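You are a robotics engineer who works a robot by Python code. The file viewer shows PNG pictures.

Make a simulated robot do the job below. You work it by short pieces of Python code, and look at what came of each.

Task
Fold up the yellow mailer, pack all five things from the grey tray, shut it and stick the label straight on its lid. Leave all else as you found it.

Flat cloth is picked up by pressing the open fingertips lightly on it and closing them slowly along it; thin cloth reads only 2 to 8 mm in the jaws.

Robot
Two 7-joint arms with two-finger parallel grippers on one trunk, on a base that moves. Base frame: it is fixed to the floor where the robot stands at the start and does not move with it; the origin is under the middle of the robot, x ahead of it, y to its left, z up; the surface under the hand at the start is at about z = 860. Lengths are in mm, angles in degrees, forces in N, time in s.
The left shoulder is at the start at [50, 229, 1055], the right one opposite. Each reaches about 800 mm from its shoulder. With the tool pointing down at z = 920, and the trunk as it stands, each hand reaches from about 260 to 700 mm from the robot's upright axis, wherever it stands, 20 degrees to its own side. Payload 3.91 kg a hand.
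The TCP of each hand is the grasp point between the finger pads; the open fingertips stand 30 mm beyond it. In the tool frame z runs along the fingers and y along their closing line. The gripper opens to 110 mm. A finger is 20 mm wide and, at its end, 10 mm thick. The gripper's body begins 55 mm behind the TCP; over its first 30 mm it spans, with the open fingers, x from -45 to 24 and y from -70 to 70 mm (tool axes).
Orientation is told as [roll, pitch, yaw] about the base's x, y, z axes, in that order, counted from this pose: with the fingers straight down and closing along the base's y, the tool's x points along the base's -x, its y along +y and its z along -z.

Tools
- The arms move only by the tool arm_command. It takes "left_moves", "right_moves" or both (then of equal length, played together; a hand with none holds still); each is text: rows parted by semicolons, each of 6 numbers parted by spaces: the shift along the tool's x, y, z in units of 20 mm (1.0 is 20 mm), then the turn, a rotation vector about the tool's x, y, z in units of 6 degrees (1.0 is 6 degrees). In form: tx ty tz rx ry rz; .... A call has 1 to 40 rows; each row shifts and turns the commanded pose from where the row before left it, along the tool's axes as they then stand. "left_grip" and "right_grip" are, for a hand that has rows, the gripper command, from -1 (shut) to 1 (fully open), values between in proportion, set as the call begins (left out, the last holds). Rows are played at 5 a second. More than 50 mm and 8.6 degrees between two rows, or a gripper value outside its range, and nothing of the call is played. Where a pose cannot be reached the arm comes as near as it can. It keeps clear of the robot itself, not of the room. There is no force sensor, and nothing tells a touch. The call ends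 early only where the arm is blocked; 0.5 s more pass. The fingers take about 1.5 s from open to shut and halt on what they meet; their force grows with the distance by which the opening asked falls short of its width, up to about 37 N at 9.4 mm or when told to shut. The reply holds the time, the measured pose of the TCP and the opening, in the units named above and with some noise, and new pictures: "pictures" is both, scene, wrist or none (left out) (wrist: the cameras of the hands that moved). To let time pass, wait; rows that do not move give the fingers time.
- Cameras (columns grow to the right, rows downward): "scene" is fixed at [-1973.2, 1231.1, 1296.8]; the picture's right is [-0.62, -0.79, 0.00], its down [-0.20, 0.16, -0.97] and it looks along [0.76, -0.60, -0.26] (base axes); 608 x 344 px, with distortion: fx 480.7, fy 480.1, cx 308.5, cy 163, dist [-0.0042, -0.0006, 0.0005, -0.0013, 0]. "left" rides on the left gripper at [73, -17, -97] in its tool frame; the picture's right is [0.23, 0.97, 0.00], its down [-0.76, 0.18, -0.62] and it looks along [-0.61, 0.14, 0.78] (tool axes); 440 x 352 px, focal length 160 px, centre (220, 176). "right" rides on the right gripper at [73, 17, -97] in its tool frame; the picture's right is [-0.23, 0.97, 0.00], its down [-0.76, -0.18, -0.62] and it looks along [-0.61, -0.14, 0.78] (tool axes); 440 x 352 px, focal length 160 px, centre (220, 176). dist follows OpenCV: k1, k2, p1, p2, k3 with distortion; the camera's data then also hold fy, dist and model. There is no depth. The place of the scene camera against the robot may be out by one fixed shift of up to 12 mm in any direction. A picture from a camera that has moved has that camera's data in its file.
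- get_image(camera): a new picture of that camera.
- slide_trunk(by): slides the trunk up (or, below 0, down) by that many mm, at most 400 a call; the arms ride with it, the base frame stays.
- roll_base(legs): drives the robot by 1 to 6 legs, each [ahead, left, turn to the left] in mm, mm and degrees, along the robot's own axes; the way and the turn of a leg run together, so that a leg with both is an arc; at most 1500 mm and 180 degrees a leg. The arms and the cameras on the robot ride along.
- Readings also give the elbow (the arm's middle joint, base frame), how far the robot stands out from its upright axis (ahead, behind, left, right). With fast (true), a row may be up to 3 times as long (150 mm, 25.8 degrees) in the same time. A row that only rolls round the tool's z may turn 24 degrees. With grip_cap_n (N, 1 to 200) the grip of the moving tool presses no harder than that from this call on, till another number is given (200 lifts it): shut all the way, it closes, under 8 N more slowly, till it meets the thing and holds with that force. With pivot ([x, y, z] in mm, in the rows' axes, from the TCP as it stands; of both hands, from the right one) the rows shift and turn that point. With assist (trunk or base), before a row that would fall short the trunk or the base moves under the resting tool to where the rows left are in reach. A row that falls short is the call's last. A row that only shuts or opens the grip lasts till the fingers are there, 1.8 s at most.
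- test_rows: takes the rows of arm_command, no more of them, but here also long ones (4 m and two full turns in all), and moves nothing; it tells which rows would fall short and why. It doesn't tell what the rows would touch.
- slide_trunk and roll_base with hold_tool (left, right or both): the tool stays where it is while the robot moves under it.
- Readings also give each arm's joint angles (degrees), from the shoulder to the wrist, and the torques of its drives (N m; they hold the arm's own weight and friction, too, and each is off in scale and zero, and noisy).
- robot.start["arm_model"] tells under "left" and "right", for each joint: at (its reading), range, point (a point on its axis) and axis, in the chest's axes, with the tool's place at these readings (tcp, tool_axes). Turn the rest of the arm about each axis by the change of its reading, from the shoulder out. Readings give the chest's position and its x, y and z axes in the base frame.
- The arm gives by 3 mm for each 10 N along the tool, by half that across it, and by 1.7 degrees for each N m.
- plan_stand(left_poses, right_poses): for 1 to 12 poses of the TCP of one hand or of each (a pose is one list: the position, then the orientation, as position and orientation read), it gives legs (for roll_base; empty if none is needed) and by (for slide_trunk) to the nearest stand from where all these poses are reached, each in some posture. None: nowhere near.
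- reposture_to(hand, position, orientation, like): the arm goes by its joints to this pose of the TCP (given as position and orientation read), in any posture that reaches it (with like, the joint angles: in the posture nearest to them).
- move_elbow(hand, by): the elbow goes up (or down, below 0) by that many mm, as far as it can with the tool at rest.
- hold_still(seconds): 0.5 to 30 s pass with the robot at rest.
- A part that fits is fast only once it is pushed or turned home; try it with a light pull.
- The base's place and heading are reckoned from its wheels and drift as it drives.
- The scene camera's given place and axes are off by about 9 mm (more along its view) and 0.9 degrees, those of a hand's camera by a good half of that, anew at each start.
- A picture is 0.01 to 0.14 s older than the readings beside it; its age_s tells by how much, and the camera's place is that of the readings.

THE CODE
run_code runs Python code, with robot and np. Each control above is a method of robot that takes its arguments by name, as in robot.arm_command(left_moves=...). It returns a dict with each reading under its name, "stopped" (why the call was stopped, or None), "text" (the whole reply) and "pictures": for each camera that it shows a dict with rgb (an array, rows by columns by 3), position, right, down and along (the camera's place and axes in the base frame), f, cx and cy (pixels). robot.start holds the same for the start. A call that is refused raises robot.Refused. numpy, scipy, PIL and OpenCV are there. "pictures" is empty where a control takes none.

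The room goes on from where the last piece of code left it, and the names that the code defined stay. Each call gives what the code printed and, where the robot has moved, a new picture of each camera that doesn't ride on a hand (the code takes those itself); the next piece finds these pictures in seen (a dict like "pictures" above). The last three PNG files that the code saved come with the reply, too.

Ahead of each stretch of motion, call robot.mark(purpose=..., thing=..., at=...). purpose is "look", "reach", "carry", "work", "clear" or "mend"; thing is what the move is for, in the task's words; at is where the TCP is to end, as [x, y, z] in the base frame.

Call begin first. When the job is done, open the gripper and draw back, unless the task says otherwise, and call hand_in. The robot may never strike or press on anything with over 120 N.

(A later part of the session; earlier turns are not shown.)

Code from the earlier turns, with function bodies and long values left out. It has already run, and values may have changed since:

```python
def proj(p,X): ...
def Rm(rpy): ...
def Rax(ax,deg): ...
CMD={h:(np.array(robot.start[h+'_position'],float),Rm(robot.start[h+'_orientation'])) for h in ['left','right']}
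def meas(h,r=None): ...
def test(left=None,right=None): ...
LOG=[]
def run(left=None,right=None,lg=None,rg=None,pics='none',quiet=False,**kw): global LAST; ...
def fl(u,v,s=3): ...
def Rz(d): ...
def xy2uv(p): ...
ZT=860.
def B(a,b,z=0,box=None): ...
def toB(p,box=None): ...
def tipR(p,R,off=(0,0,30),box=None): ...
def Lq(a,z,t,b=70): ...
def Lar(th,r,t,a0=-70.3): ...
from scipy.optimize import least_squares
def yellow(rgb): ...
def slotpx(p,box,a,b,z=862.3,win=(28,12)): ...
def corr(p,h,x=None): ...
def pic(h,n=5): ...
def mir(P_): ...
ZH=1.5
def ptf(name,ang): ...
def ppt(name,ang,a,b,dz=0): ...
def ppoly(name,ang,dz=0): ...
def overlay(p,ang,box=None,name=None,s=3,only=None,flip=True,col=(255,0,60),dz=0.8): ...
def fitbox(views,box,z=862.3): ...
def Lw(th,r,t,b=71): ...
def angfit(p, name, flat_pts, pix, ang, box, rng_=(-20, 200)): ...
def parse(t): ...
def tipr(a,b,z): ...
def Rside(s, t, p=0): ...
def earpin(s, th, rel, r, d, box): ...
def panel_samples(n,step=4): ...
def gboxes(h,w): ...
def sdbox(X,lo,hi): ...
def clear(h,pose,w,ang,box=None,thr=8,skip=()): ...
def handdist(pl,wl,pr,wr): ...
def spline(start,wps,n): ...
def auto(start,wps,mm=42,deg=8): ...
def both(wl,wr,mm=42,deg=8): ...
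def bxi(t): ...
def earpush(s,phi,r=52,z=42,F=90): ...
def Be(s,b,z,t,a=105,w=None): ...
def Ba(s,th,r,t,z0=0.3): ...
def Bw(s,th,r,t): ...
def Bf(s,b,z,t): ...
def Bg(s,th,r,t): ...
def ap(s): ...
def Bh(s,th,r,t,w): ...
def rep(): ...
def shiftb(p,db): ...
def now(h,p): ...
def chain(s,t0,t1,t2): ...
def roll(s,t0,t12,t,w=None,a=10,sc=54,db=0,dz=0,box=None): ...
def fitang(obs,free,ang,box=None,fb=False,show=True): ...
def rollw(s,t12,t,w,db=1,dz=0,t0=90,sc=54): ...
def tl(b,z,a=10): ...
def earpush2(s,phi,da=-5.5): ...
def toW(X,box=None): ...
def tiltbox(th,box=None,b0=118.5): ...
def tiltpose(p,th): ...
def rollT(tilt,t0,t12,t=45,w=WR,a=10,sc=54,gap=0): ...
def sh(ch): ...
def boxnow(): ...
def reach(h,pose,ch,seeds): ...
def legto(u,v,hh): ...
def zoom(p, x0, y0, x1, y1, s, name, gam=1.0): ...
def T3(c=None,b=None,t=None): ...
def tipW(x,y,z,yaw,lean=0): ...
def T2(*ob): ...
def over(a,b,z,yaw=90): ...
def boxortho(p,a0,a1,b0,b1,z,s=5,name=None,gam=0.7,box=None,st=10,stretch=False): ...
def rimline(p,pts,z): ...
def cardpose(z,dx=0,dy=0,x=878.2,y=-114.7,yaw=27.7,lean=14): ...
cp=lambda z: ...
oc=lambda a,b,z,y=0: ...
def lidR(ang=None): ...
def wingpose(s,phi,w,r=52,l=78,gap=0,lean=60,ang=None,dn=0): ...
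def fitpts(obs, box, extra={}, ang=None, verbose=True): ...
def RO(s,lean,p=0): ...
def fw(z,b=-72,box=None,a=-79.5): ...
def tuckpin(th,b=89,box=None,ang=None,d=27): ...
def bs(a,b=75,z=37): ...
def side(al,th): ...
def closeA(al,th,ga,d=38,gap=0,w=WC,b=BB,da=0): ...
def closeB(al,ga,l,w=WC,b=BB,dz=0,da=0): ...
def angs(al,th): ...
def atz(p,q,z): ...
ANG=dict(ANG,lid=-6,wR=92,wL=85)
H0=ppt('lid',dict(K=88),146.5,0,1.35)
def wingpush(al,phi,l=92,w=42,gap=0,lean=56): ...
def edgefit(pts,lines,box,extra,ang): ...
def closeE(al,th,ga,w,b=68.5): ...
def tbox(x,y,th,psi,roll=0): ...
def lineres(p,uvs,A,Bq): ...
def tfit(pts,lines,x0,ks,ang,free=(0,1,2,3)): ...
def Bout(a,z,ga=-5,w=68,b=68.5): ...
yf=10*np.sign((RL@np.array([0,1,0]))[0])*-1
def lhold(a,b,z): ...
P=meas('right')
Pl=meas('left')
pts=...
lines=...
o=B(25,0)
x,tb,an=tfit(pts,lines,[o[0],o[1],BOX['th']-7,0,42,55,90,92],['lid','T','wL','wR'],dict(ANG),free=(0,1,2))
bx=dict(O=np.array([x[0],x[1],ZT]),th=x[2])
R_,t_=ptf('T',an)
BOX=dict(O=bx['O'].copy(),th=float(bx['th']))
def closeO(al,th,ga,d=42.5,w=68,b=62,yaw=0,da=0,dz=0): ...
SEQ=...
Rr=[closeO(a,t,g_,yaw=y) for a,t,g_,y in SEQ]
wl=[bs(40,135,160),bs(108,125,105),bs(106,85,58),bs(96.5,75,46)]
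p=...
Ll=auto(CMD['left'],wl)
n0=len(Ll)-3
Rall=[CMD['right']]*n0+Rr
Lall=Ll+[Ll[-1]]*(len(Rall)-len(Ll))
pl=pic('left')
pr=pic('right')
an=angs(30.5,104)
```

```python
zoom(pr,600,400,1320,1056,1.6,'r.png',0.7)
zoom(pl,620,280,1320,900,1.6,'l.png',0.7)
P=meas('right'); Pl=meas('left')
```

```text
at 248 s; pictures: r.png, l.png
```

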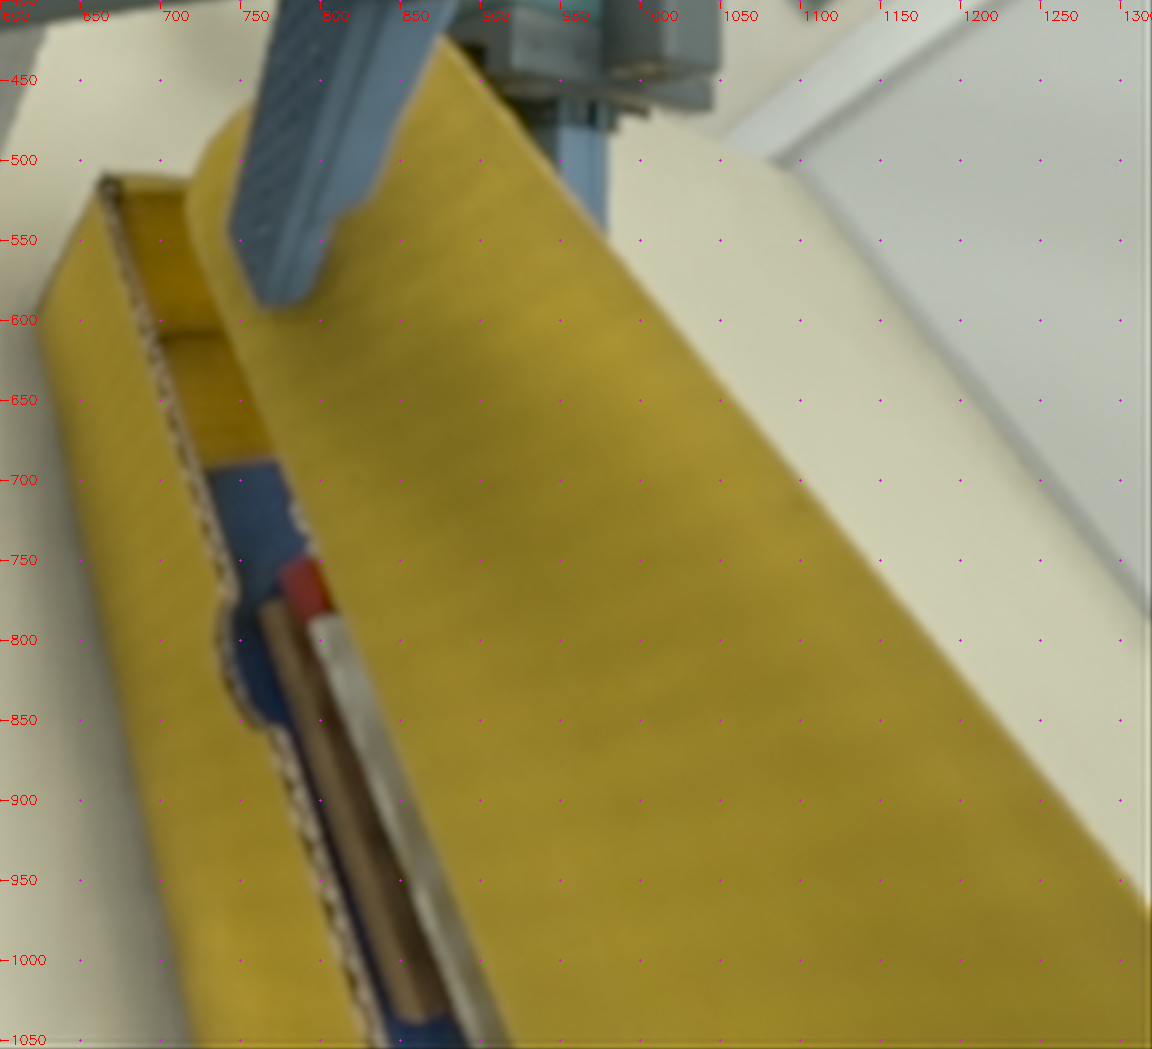

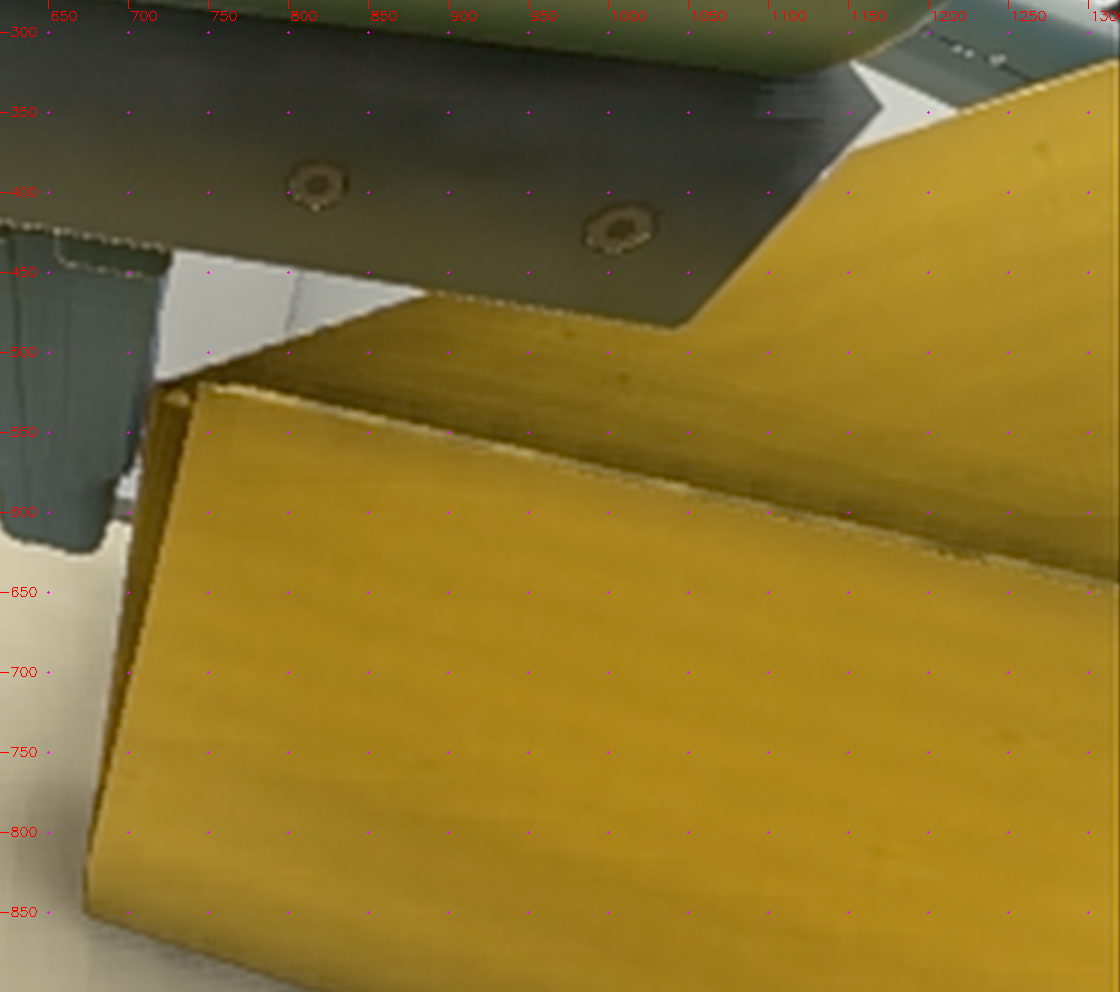

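```python
pts=[(pl,(744,520),'oL',(77.5,188,-1.35)),(pl,(674,849),'oL',(77.5,117,-1.35)),(pr,(666,512),'F',(-146,115.3,0)),(pr,(623,598),'oL',(-77.5,117,-1.35)),(pr,(744,775),'F',(-146,11,0)),(pr,(773,856),'F',(-146,-11,0)),(pl,(718,519),'K',(146.5,115.3,-1.35))]
lines=[(pl,[(745,512),(885,463),(1152,374),(1315,317)],'lid',(149,107,-1.35),(288,107,-1.35)),
       (pl,[(900,550),(1315,646)],'oL',(77.5,188,-1.35),(-77.5,188,-1.35)),
       (pr,[(738,600),(775,686),(817,790),(921,1052)],'T',(356,-85,-1.35),(356,85,-1.35)),
       (pr,[(882,425),(1100,700),(1318,966)],'T',(294,-85,-1.35),(294,85,-1.35)),
       (pr,[(694,610),(725,705),(800,925),(838,1050)],'F',(-146,-115,0),(-146,115,0)),
       (pr,[(660,790),(722,1050)],'base',(-77.5,-115,-1.35),(-77.5,115,-1.35))]
x,tb,an=tfit(pts,lines,[*BOX['O'][:2],BOX['th'],0,61,104,86,87],['lid','T','K','F'],dict(ANG),free=(0,1,2))
bx=dict(O=np.array([x[0],x[1],ZT]),th=x[2])
R_,t_=ptf('T',an)
q=toB(P[0]+P[1]@np.array((0,-44,30)),bx); print('B out',q.round(1),(R_.T@(q-t_)-[294,0,ZH]).round(1))
print('tuck tip',ppt('T',an,356,0,-1.35).round(1),'crease',ppt('T',an,294,0,0).round(1),'front top inner',ppt('F',an,-146,50,1.35).round(1),'hinge',ppt('K',an,146.5,0,0).round(1))
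overlay(pr,an,bx,'r.png')
```

```text
fit [484.6 192.2  34.4   0.   62.6  92.1  85.7  88.5] rel [-2.1 -0.4  0. ] 0.2 alpha 31.7 
res [ 1.6 -3.4  2.9 -2.2  0.7 -0.2  1.4  0.4 -1.2  0.7 -1.  -1.8  1.1 -2.7
 -0.8 -1.1 -0.3 -0.6 -5.2 -4.  -1.  -0.1  0.2  0.3  1.2 -0.6 -0.5 -0.4
 -0.2  1.1  0.5  0.4  2.8]
B out [-63.7  62.2 108. ] [45.4 62.2  3.1]
tuck tip [-75.8   0.   95.8] crease [-44.    0.  149.1] front top inner [-76.7  50.   71.3] hinge [81.5  0.  71.6]
at 248 s; pictures: r.png
```

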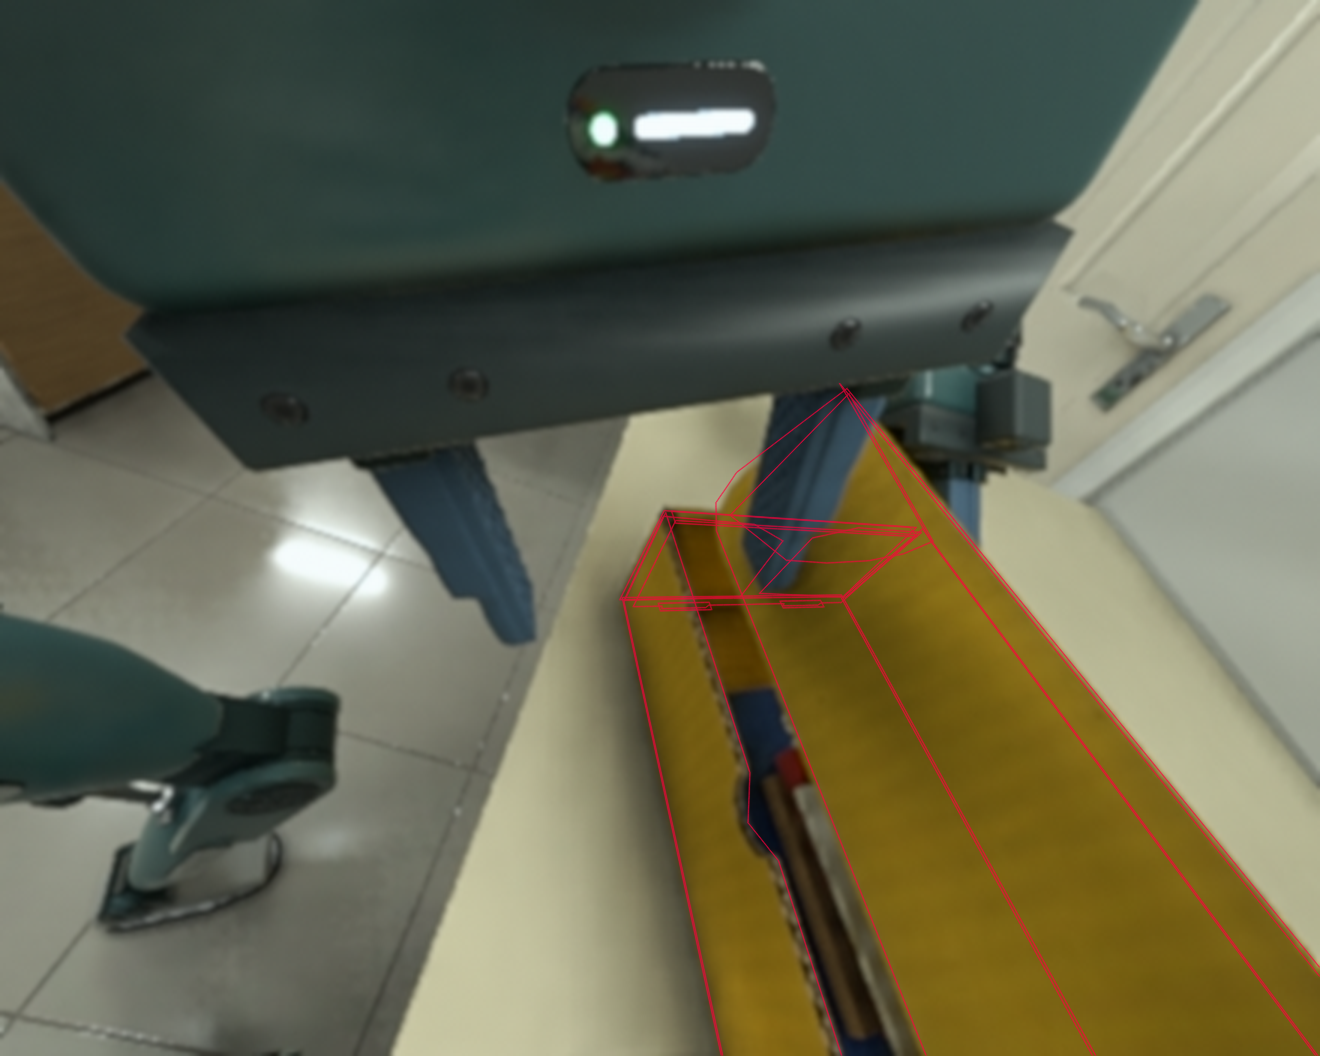

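```python
def tfit2(pts,lines,x0,ks,ang,extra):
    def mk(y): return dict(O=np.array([y[0],y[1],ZT]),th=y[2]),dict(ang,**dict(zip(ks,y[3:])))
    def r(y):
        bx,an=mk(y); o=[proj(p,toW(ppt(n,an,*q),bx))[0]-fl(*uv) for p,uv,n,q in pts]
        o+=[lineres(p,uvs,toW(ppt(n,an,*q0),bx),toW(ppt(n,an,*q1),bx)) for p,uvs,n,q0,q1 in lines]
        return np.concatenate(o+[extra(bx,an)])
    s=least_squares(r,x0,loss='soft_l1',f_scale=2); bx,an=mk(s.x)
    print('fit',s.x.round(1),'rel',toB(bx['O']).round(1),round(bx['th']-BOX['th'],1),'alpha',round(180-an['K']-an['lid'],1),'\nres',s.fun.round(1)); return bx,an
def tuckq(bx,an,Pp=None):
    Pp=Pp or P; R_,t_=ptf('T',an); q=toB(Pp[0]+Pp[1]@np.array((0,-44,30)),bx); return R_.T@(q-t_)-[294,0,ZH]
for off in (-1.35,0,1.5):
    bx,an=tfit2(pts,lines+[(pr,[(754,463)],'T',(294,103,-1.35),(340,102,-1.35))],[*BOX['O'][:2],BOX['th'],61,100,86,87],['lid','T','K','F'],dict(ANG),lambda b,a:np.array([(tuckq(b,a)[2]-off)*4]))
    print(off,tuckq(bx,an).round(1),'tuck tip',ppt('T',an,356,0,-1.35).round(1),'crease',ppt('T',an,294,0,0).round(1),'front top inner',ppt('F',an,-146,50,1.35).round(1),'hinge',ppt('K',an,146.5,0,0).round(1))
    if off==0: keep=(bx,an)
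bx,an=keep
overlay(pr,an,bx,'r.png')
```

```text
fit [484.3 191.8  34.2  63.5  96.4  85.   88.8] rel [-2.6 -0.6  0. ] -0.1 alpha 31.5 
res [ 1.6 -3.4  2.8 -1.6  0.4 -0.1  1.4  0.5 -1.2  0.8 -0.9 -1.7  2.4 -2.6
 -0.3 -0.8 -0.3 -0.8 -5.2 -4.  -2.9 -2.1 -2.  -2.3  1.7  0.5  1.2 -0.6
 -0.4  1.3  0.7  0.7  3.4 -0.1  1.4]
-1.35 [45.2 62.1 -1. ] tuck tip [-71.    0.   92.9] crease [-43.5   0.  148.5] front top inner [-76.3  50.   71.3] hinge [82.3  0.  71.5]
fit [484.4 191.7  34.2  63.2  95.2  85.3  88.8] rel [-2.5 -0.7  0. ] -0.0 alpha 31.5 
res [ 1.6 -3.4  2.8 -1.6  0.4 -0.2  1.4  0.4 -1.2  0.6 -0.9 -1.9  2.  -2.7
 -0.5 -0.9 -0.3 -0.8 -5.2 -4.  -2.3 -1.4 -1.3 -1.4  1.6  0.2  0.8 -0.6
 -0.3  1.3  0.7  0.6  3.4 -0.7  0.9]
0 [45.3 62.2  0.2] tuck tip [-72.4   0.   93.7] crease [-43.7   0.  148.7] front top inner [-76.3  50.   71.3] hinge [82.   0.  71.6]
fit [484.5 191.8  34.3  62.9  93.8  85.5  88.7] rel [-2.4 -0.7  0. ] 0.0 alpha 31.6 
res [ 1.6 -3.4  2.8 -1.7  0.5 -0.2  1.4  0.3 -1.3  0.5 -1.  -2.   1.5 -2.7
 -0.6 -1.  -0.3 -0.7 -5.2 -4.  -1.7 -0.8 -0.5 -0.5  1.4 -0.1  0.2 -0.5
 -0.3  1.2  0.6  0.6  3.2 -1.4  0.4]
1.5 [45.4 62.4  1.6] tuck tip [-74.    0.   94.7] crease [-43.9   0.  148.9] front top inner [-76.5  50.   71.3] hinge [81.7  0.  71.6]
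at 248 s; pictures: r.png
```

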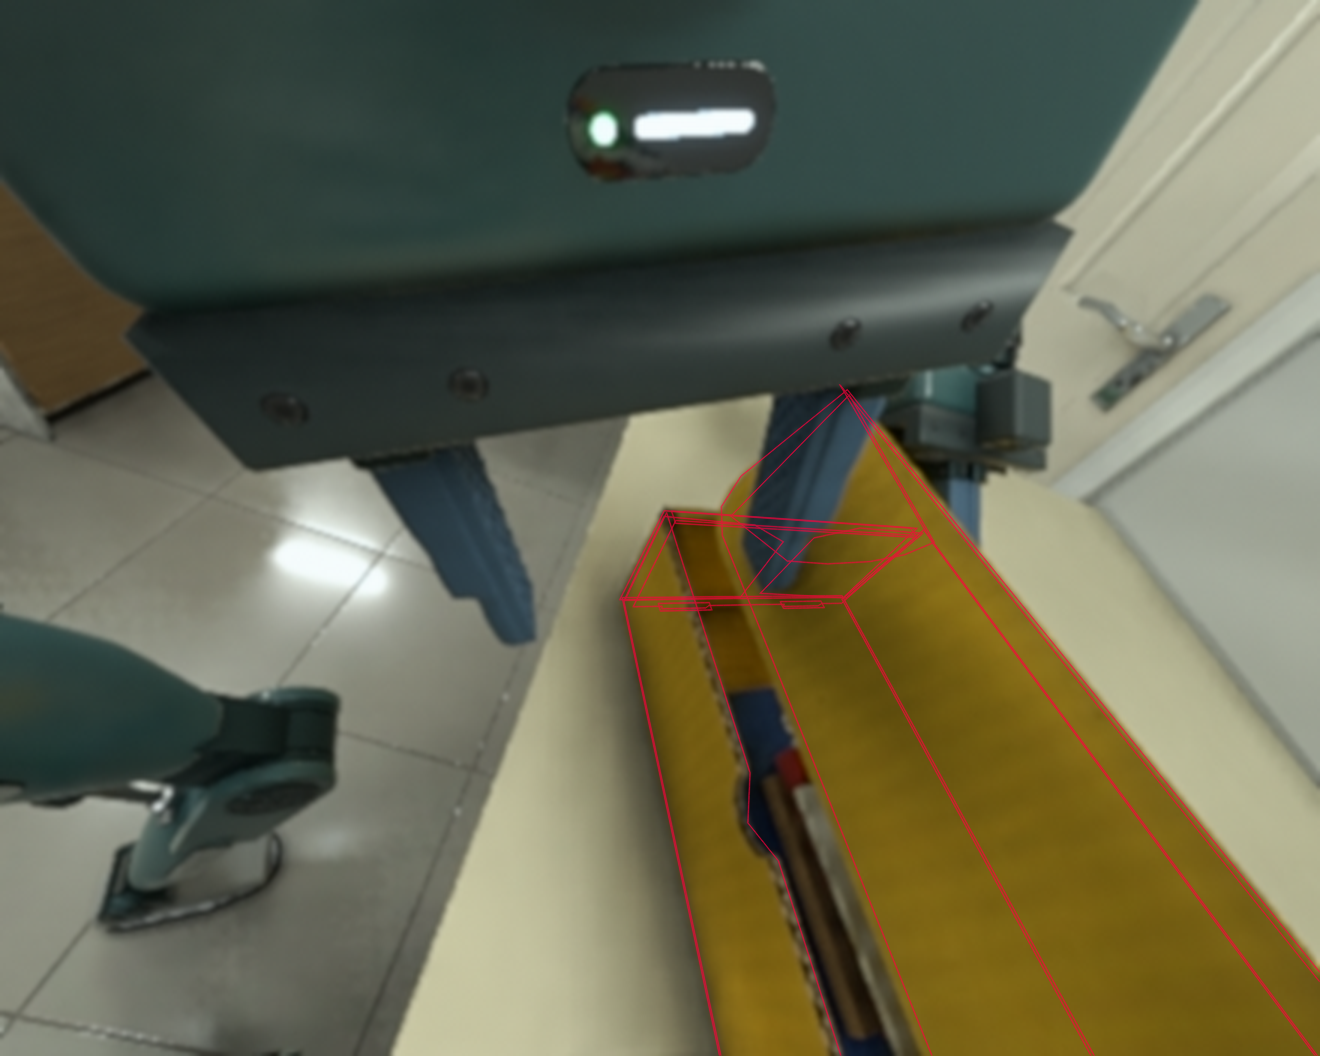

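```python
BOX=dict(O=bx['O'].copy(),th=float(bx['th']))
HK=np.array([82,0,71.6])
def cpt(al,th,d=45.3,n=0):
    L,T,Nl,Nt,C=side(al,th); return C-H0+HK+d*T+n*Nt
c0=cpt(31.5,95.2); P0=CMD['right']
Rr=[]
for a,t in [(29,98.5),(26.5,100),(24,100.5),(22,100.5),(20.3,100)]:
    d=cpt(a,t)-c0; Rr.append((P0[0]+Rz(BOX['th'])@d,P0[1])); print(a,t,d.round(1),cpt(a,t).round(1),cpt(a,t,62,1.35).round(1))
robot.mark(purpose='work',thing='tuck flap of the yellow mailer lid',at=Rr[-1][0].round().tolist())
run(None,Rr)
pl=pic('left'); pr=pic('right'); P=meas('right')
an2=dict(an,lid=180-an['K']-20.3,T=100)
overlay(pr,an2,BOX,'r.png'); zoom(pr,600,380,1320,1056,1.6,'r2.png',0.7)
```

```text
29 98.5 [ 1.   0.  -7.4] [-62.9   0.  100.7] [-70.    0.   85.5]
26.5 100 [  1.    0.  -14.1] [-62.9   0.   94. ] [-68.9   0.   78.4]
24 100.5 [  0.5   0.  -20.5] [-63.3   0.   87.5] [-68.5   0.   71.6]
22 100.5 [  0.    0.  -25.6] [-63.8   0.   82.5] [-68.4   0.   66.4]
20.3 100 [ -0.6   0.  -29.9] [-64.4   0.   78.2] [-68.8   0.   62. ]
right t=249.3 [352.5 177.7 949.7] [-20.0, -0.2, 124.6] w 67.4 err [-2.3 -1.6 -0.3] [0.2 0.1 0.3] q [111, 14, -108, 125, 80, -75, 24]
at 249 s; pictures: scene, r.png, r2.png
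```

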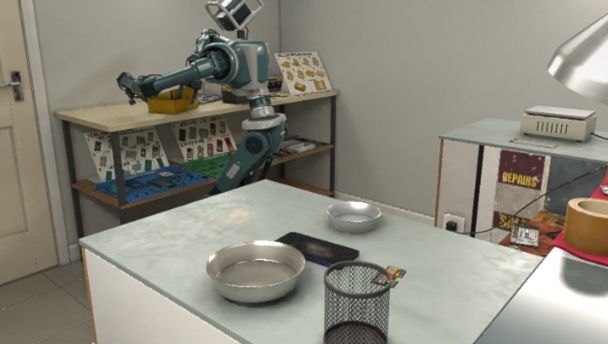

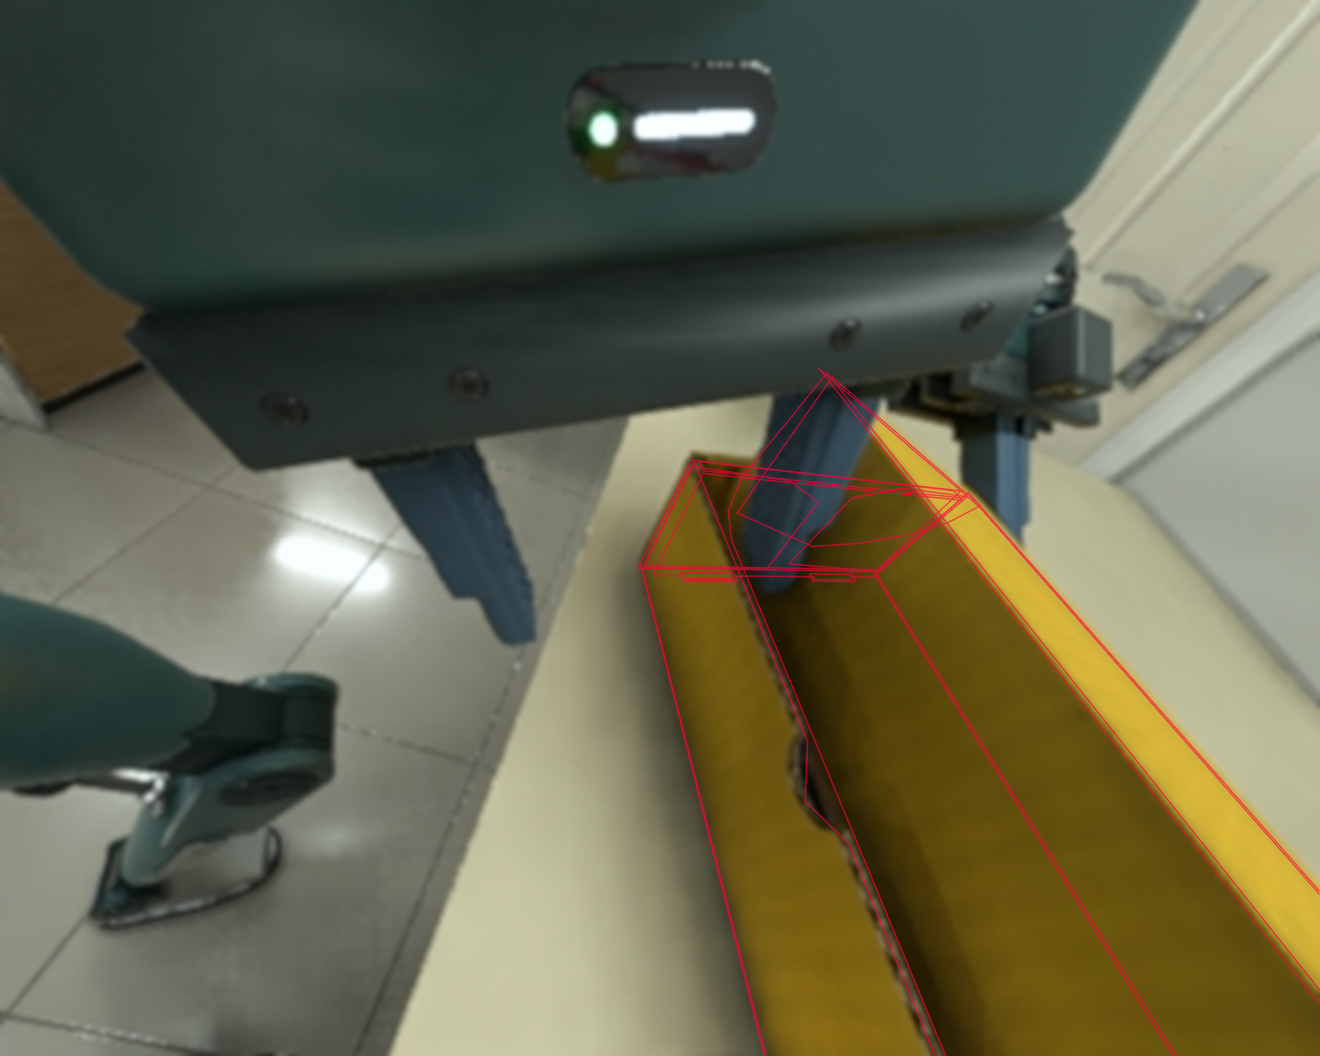

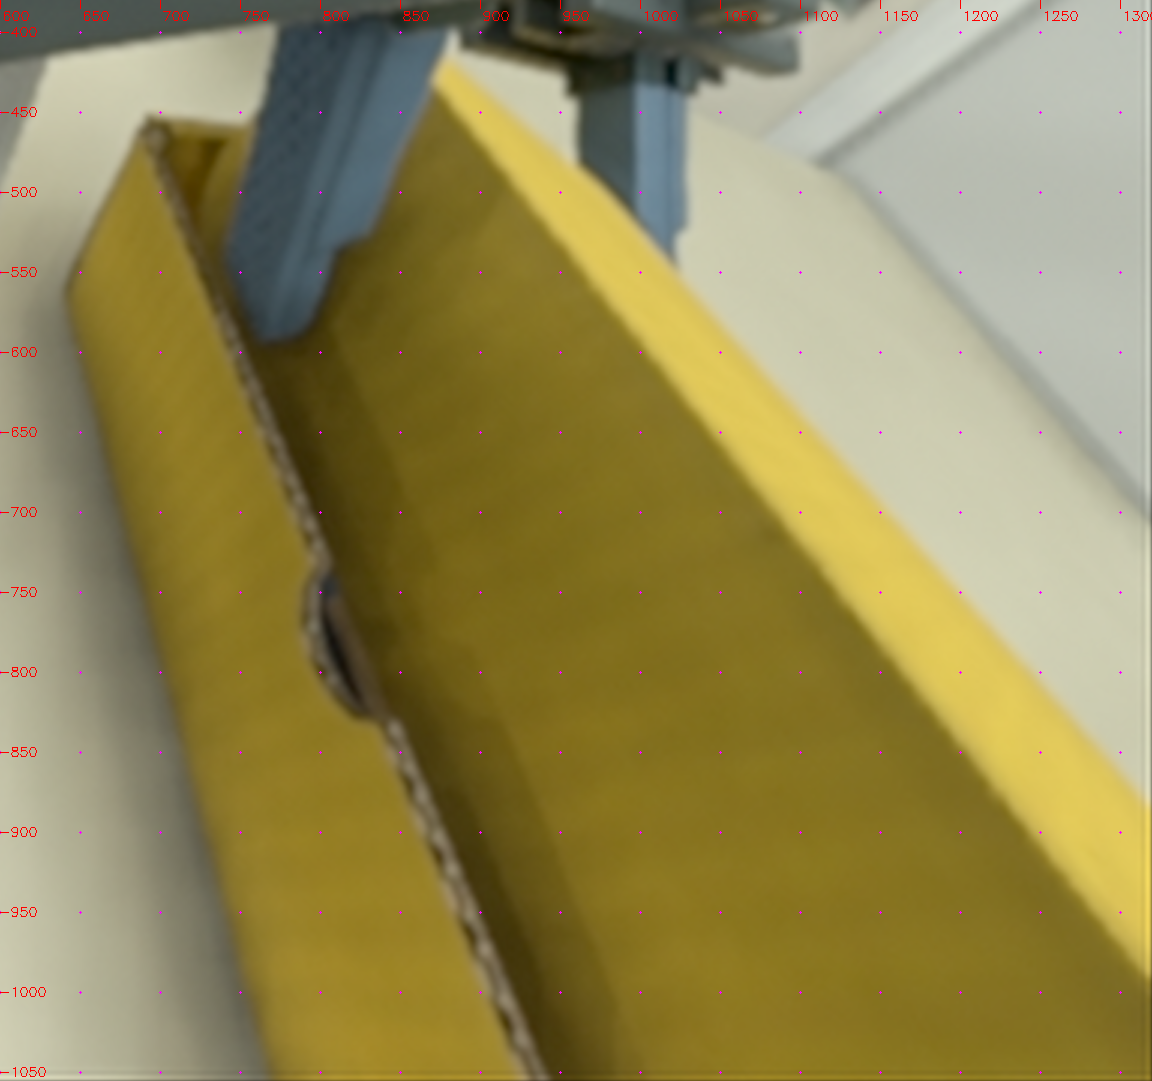

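```python
def lidpt(al,l=112,b=84,gap=0):
    L,T,Nl,Nt,C=side(al,90); return HK+l*L+(1.35+gap)*Nl+[0,b,0]
wl=[bs(104,80,78),bs(88,84,112),lhold(*lidpt(20,85,84,22)),lhold(*lidpt(20,112,84,6))]
La=auto(CMD['left'],wl)
ALS=[20,19,17,14,10.5,7,4,1.8,0.2,-0.9]
Lb=[lhold(*lidpt(a,gap=-0.5)) for a in ALS]
P0=CMD['right']; sh=lambda da,db,dz:(P0[0]+Rz(BOX['th'])@np.array([da,db,dz],float),P0[1])
Rb=[P0,sh(-5,0,3),sh(-14,-2,12),sh(-24,-8,26),sh(-30,-16,40),sh(-32,-22,48)]
Lall=La+Lb; Rall=[P0]*len(La)+Rb; Rall+=[Rall[-1]]*(len(Lall)-len(Rall))
for i,(q,p) in enumerate(zip(Lall,Rall)):
    a=20 if i<len(La) else ALS[i-len(La)]; A=dict(an,lid=180-an['K']-a,T=97)
    print(i,toB(q[0]+q[1]@np.array([10,yf,30])).round(1),clear('left',q,0,A,thr=5),clear('right',p,68,A,thr=4),round(handdist(q,0,p,68)))
test(Lall,Rall)
```

```text
0 [93.3 85.6 61.3] [] [('T', 'f-0', -2.9), ('T', 'f-1', 3.0)] 105
1 [85.9 88.3 94.5] [] [('T', 'f-0', -2.9), ('T', 'f-1', 3.0)] 100
2 [ 63.8  90.  111.9] [] [('T', 'f-0', -2.9), ('T', 'f-1', 3.0)] 83
3 [ 29.3  85.8 120.9] [] [('T', 'f-0', -2.9), ('T', 'f-1', 3.0)] 54
4 [ -4.3  83.8 121.1] [] [('T', 'f-0', -2.9), ('T', 'f-1', 3.0)] 24
5 [-20.7  84.  116.8] [] [('T', 'f-0', -2.9), ('T', 'f-1', 3.0)] 12
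6 [-23.   84.  110.7] [('lid', 'f+0', 4.9), ('lid', 'f-0', 1.8)] [('T', 'f-0', -2.9), ('T', 'f-1', 3.0)] 11
7 [-23.6  84.  108.9] [('lid', 'f+0', 4.8), ('lid', 'f-0', 1.8)] [('T', 'f-0', 1.9)] 11
8 [-24.9  84.  105.2] [('lid', 'f+0', 4.6), ('lid', 'f-0', 1.8)] [] 17
9 [-26.5  84.   99.5] [('lid', 'f+0', 4.2), ('lid', 'f-0', 1.8)] [] 25
10 [-28.   84.   92.8] [('lid', 'f+0', 3.7), ('lid', 'f-0', 1.9)] [] 39
11 [-29.1  84.   86.1] [('lid', 'f+0', 3.1), ('lid', 'f-0', 1.9)] [] 52
12 [-29.7  84.   80.3] [('lid', 'f+0', 2.5), ('lid', 'f-0', 1.9)] [] 56
13 [-29.9  84.   76. ] [('lid', 'f+0', 2.2), ('lid', 'f-0', 1.9)] [] 59
14 [-30.   84.   72.8] [('lid', 'f+0', 1.9), ('lid', 'f-0', 1.9)] [] 61
15 [-30.   84.   70.7] [('lid', 'f+0', 1.6), ('lid', 'f-0', 1.8)] [] 63
every row is in reach
at 249 s; pictures: scene
```

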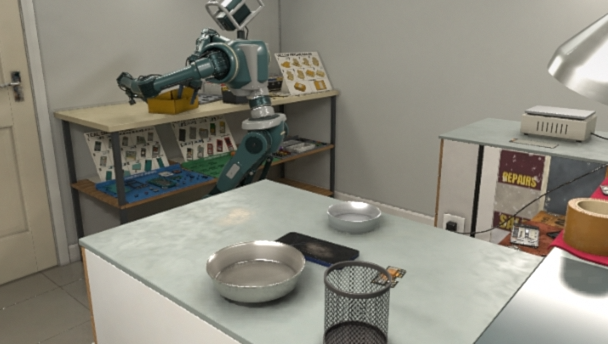

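```python
wl=[bs(104,80,78),bs(88,85,110),lhold(*lidpt(20,72,87,20)),lhold(*lidpt(20,98,87,6))]
La=auto(CMD['left'],wl)
Lb=[lhold(*lidpt(a,98,87,gap=-0.5)) for a in ALS]
Lall=La+Lb; Rall=[P0]*len(La)+Rb; Rall+=[Rall[-1]]*(len(Lall)-len(Rall))
print([round(handdist(q,0,p,68)) for q,p in zip(Lall,Rall)])
robot.mark(purpose='work',thing='lid of the yellow mailer',at=Lall[-1][0].round().tolist())
run(Lall,Rall)
pl=pic('left'); pr=pic('right'); P=meas('right'); Pl=meas('left')
an0=dict(an,K=87,lid=93,T=92)
overlay(pr,an0,BOX,'r.png',only=('F','lid','oL','oR','K','sL','sR')); overlay(pl,an0,BOX,'l.png',only=('F','lid','oL','oR','K','sL','sR'))
```

```text
[105, 97, 71, 37, 21, 18, 20, 26, 33, 48, 60, 63, 65, 67, 68]
STOPPED stopped in row 6 (right hand): the arm was blocked; the commanded pose is now the measured one
clock: 250.9
left_position: [456.3, 316.8, 1009.6]
left_orientation: [8.2, -55.4, -57.0]
left_width: 0.1
left_joint angles: [70.9, 39.9, -66.7, 95.2, 108.9, -55.2, -45.3]
left_joint torques: [13.57, -2.22, 6.08, 6.1, 1.54, -0.73, 0.12]
left_elbow: [60.7, 488.8, 1062.4]
right_position: [337.3, 160.9, 944.3]
right_orientation: [-19.8, 0.0, 126.3]
right_width: 59.4
right_joint angles: [110.7, 12.9, -108.4, 129.2, 78.9, -75.3, 27.5]
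right_joint torques: [11.28, 2.59, 5.86, -3.78, -1.5, -0.39, -0.09]
right_elbow: [509.4, -42.9, 1237.4]
left joints allow a turn about the tool's z of: [130.0, -250.0]
right joints allow a turn about the tool's z of: [150.0, -200.0]
trunk travel left (down, up): [-353.0, 150.0]
robot x, y, heading: [71.4, -13.4, 36.1]
stands out: [559.0, 295.0, 485.0, 348.0]
chest position: [71.6, -16.0, 1135.7]
chest axes: [[0.8069, 0.5907, -0.0004], [-0.5907, 0.8069, 0.0001], [0.0003, 0.0002, 1.0]]
stopped in row 6 (right hand): the arm was blocked; the commanded pose is now the measured one
at 251 s; pictures: scene, r.png, l.png
```

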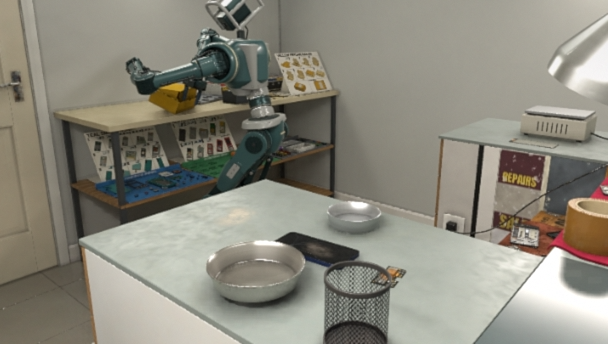

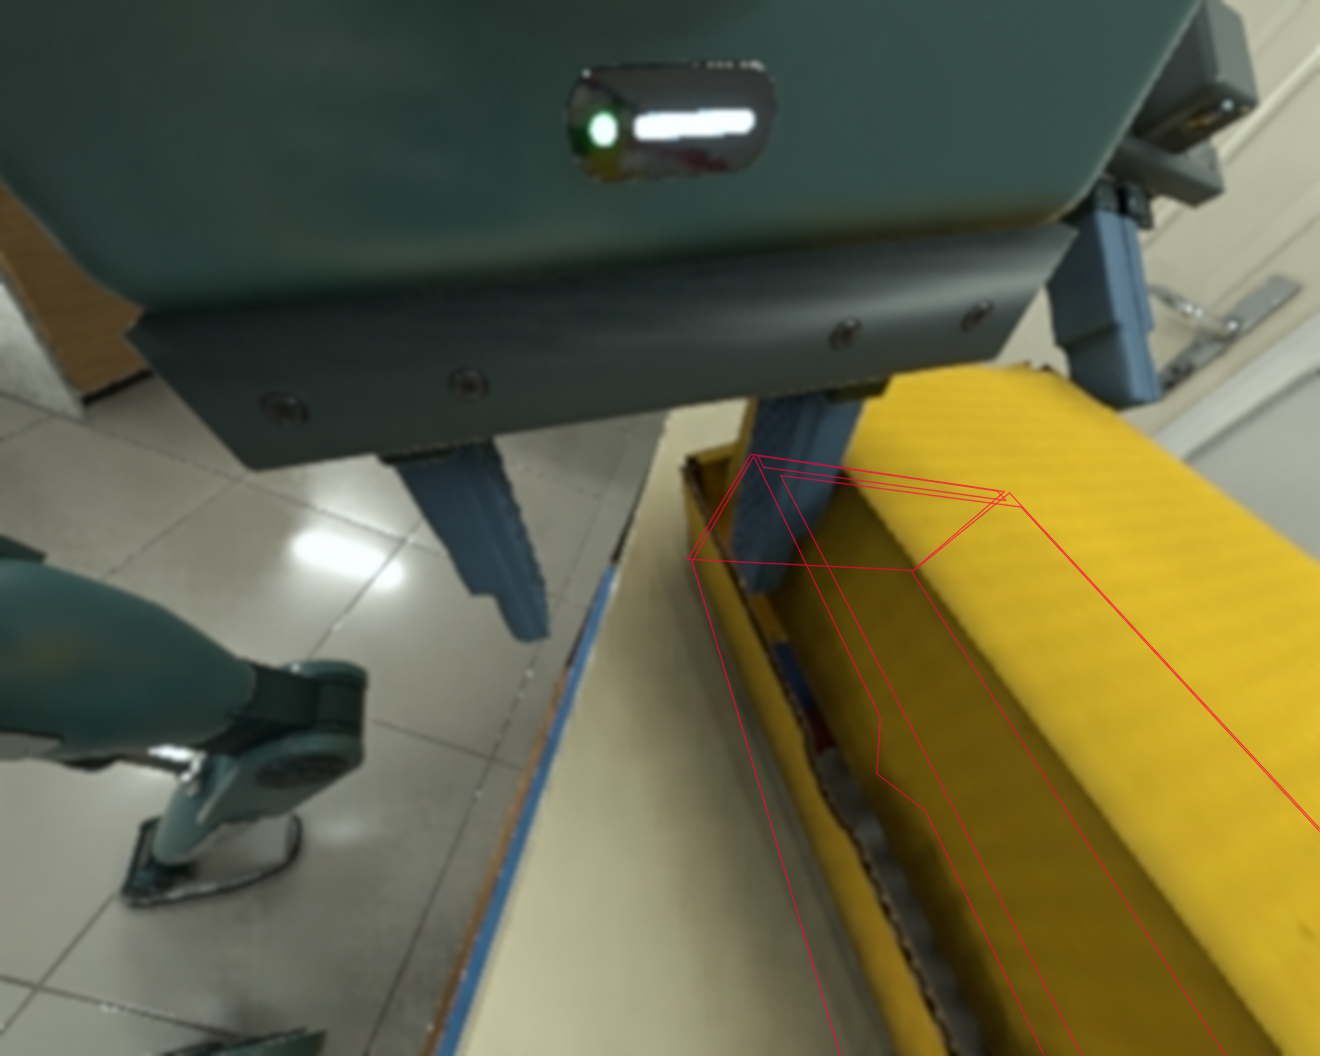

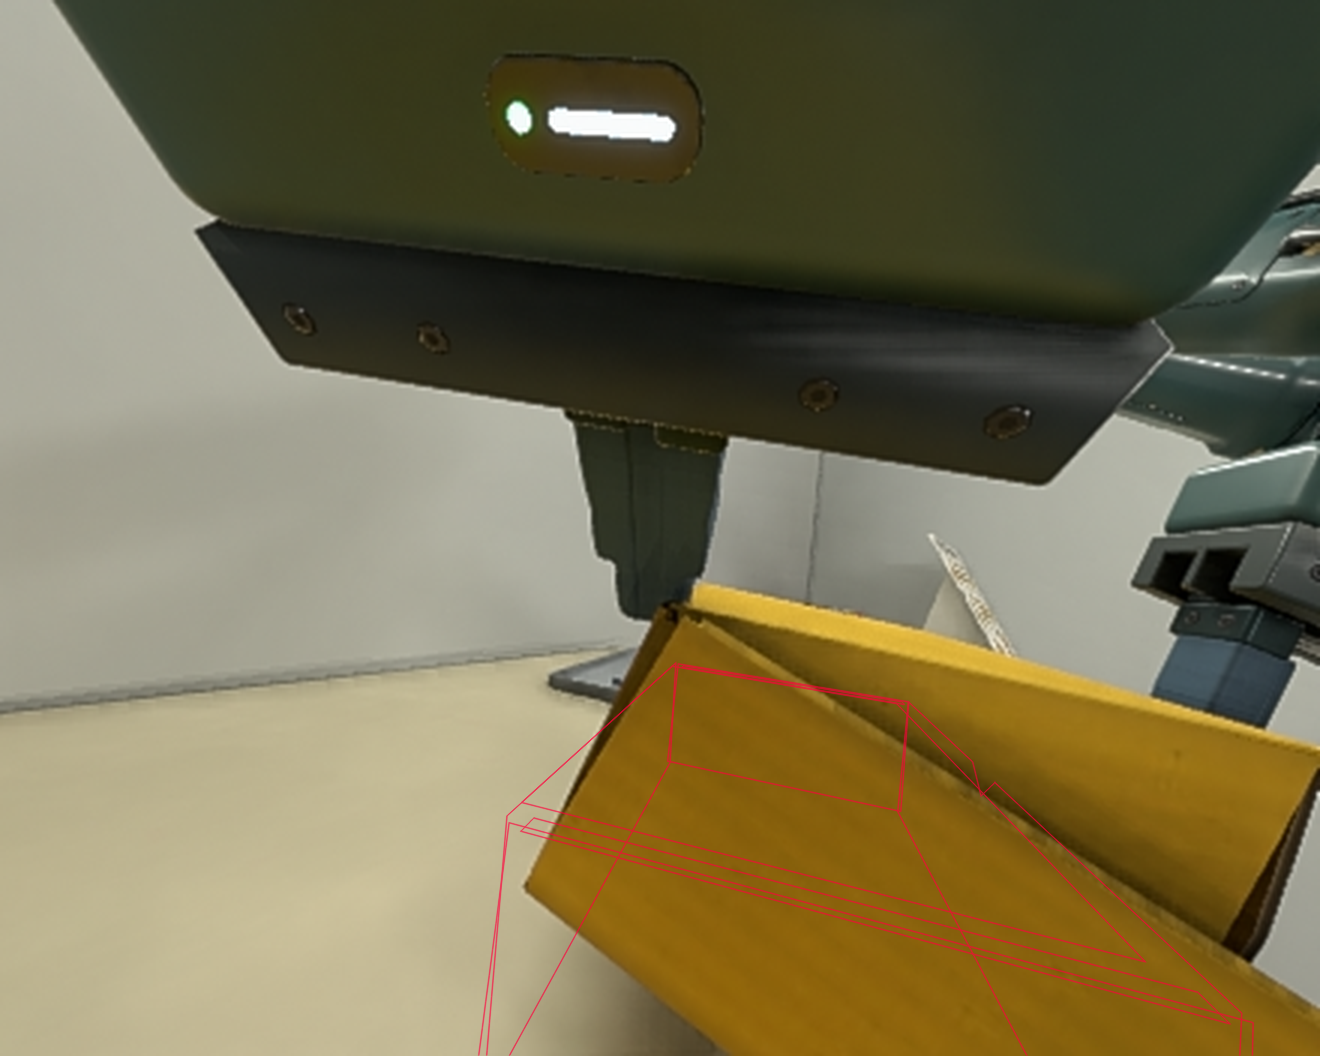

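```python
zoom(pr,640,340,1320,1056,1.6,'r.png',0.6)
zoom(pl,490,520,1320,1056,1.55,'l.png',0.7)
for nm,off in (('B in',(0,-29.7,30)),('B out',(0,-39.7,30))): print(nm,toB(P[0]+P[1]@np.array(off)).round(1))
print('left',[toB(Pl[0]+Pl[1]@np.array(o)).round(1) for o in ([0,0,30],[10,-10,30],[-10,-10,30],[10,-15,10],[10,-15,-10])])
print([toB(q[0]+q[1]@np.array([0,0,30])).round(1) for q in Lall[:7]])
print(LOG[-2])
```

```text
B in [-100.9   58.6   66.1]
B out [-91.5  59.   69.5]
left [array([ 50.8,  94.7, 132.7]), array([ 41. ,  99.4, 123.7]), array([ 40.8,  88.1, 140.2]), array([ 33.6, 115.3, 134.5]), array([ 31.1, 131.6, 145.8])]
[array([103.8,  79.7,  71.7]), array([ 91.3,  84.1, 107.2]), array([ 59.9,  84. , 120.7]), array([ 21. ,  81.3, 123.9]), array([  2.4,  81.4, 120.3]), array([  0.2,  81.4, 114.2]), array([ -0.4,  81.4, 112.6])]
clock: 249.3
left_position: [509.7, 330.9, 925.5]
left_orientation: [-3.5, -51.7, -53.2]
left_width: 0.1
left_joint angles: [69.0, 24.6, -69.4, 67.0, 113.4, -65.3, -62.0]
left_joint torques: [16.9, -1.09, 6.66, 3.95, 0.85, -0.1, -0.01]
left_elbow: [128.0, 447.8, 1034.7]
right_position: [352.5, 177.7, 949.7]
right_orientation: [-20.0, -0.2, 124.6]
right_width: 67.4
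right_joint angles: [111.0, 13.6, -108.4, 125.0, 80.4, -74.9, 24.1]
right_joint torques: [10.87, 1.46, 4.61, -2.66, -0.6, -0.54, -0.03]
right_elbow: [507.7, -46.2, 1239.6]
right joints allow a turn about the tool's z of: [150.0, -190.0]
trunk travel left (down, up): [-354.0, 149.0]
robot x, y, heading: [71.3, -13.4, 36.1]
stands out: [621.0, 295.0, 414.0, 350.0]
chest position: [70.3, -15.4, 1134.2]
chest axes: [[0.8069, 0.5907, 0.0002], [-0.5907, 0.8069, -0.0001], [-0.0002, 0.0, 1.0]]
at 251 s; pictures: r.png, l.png
```

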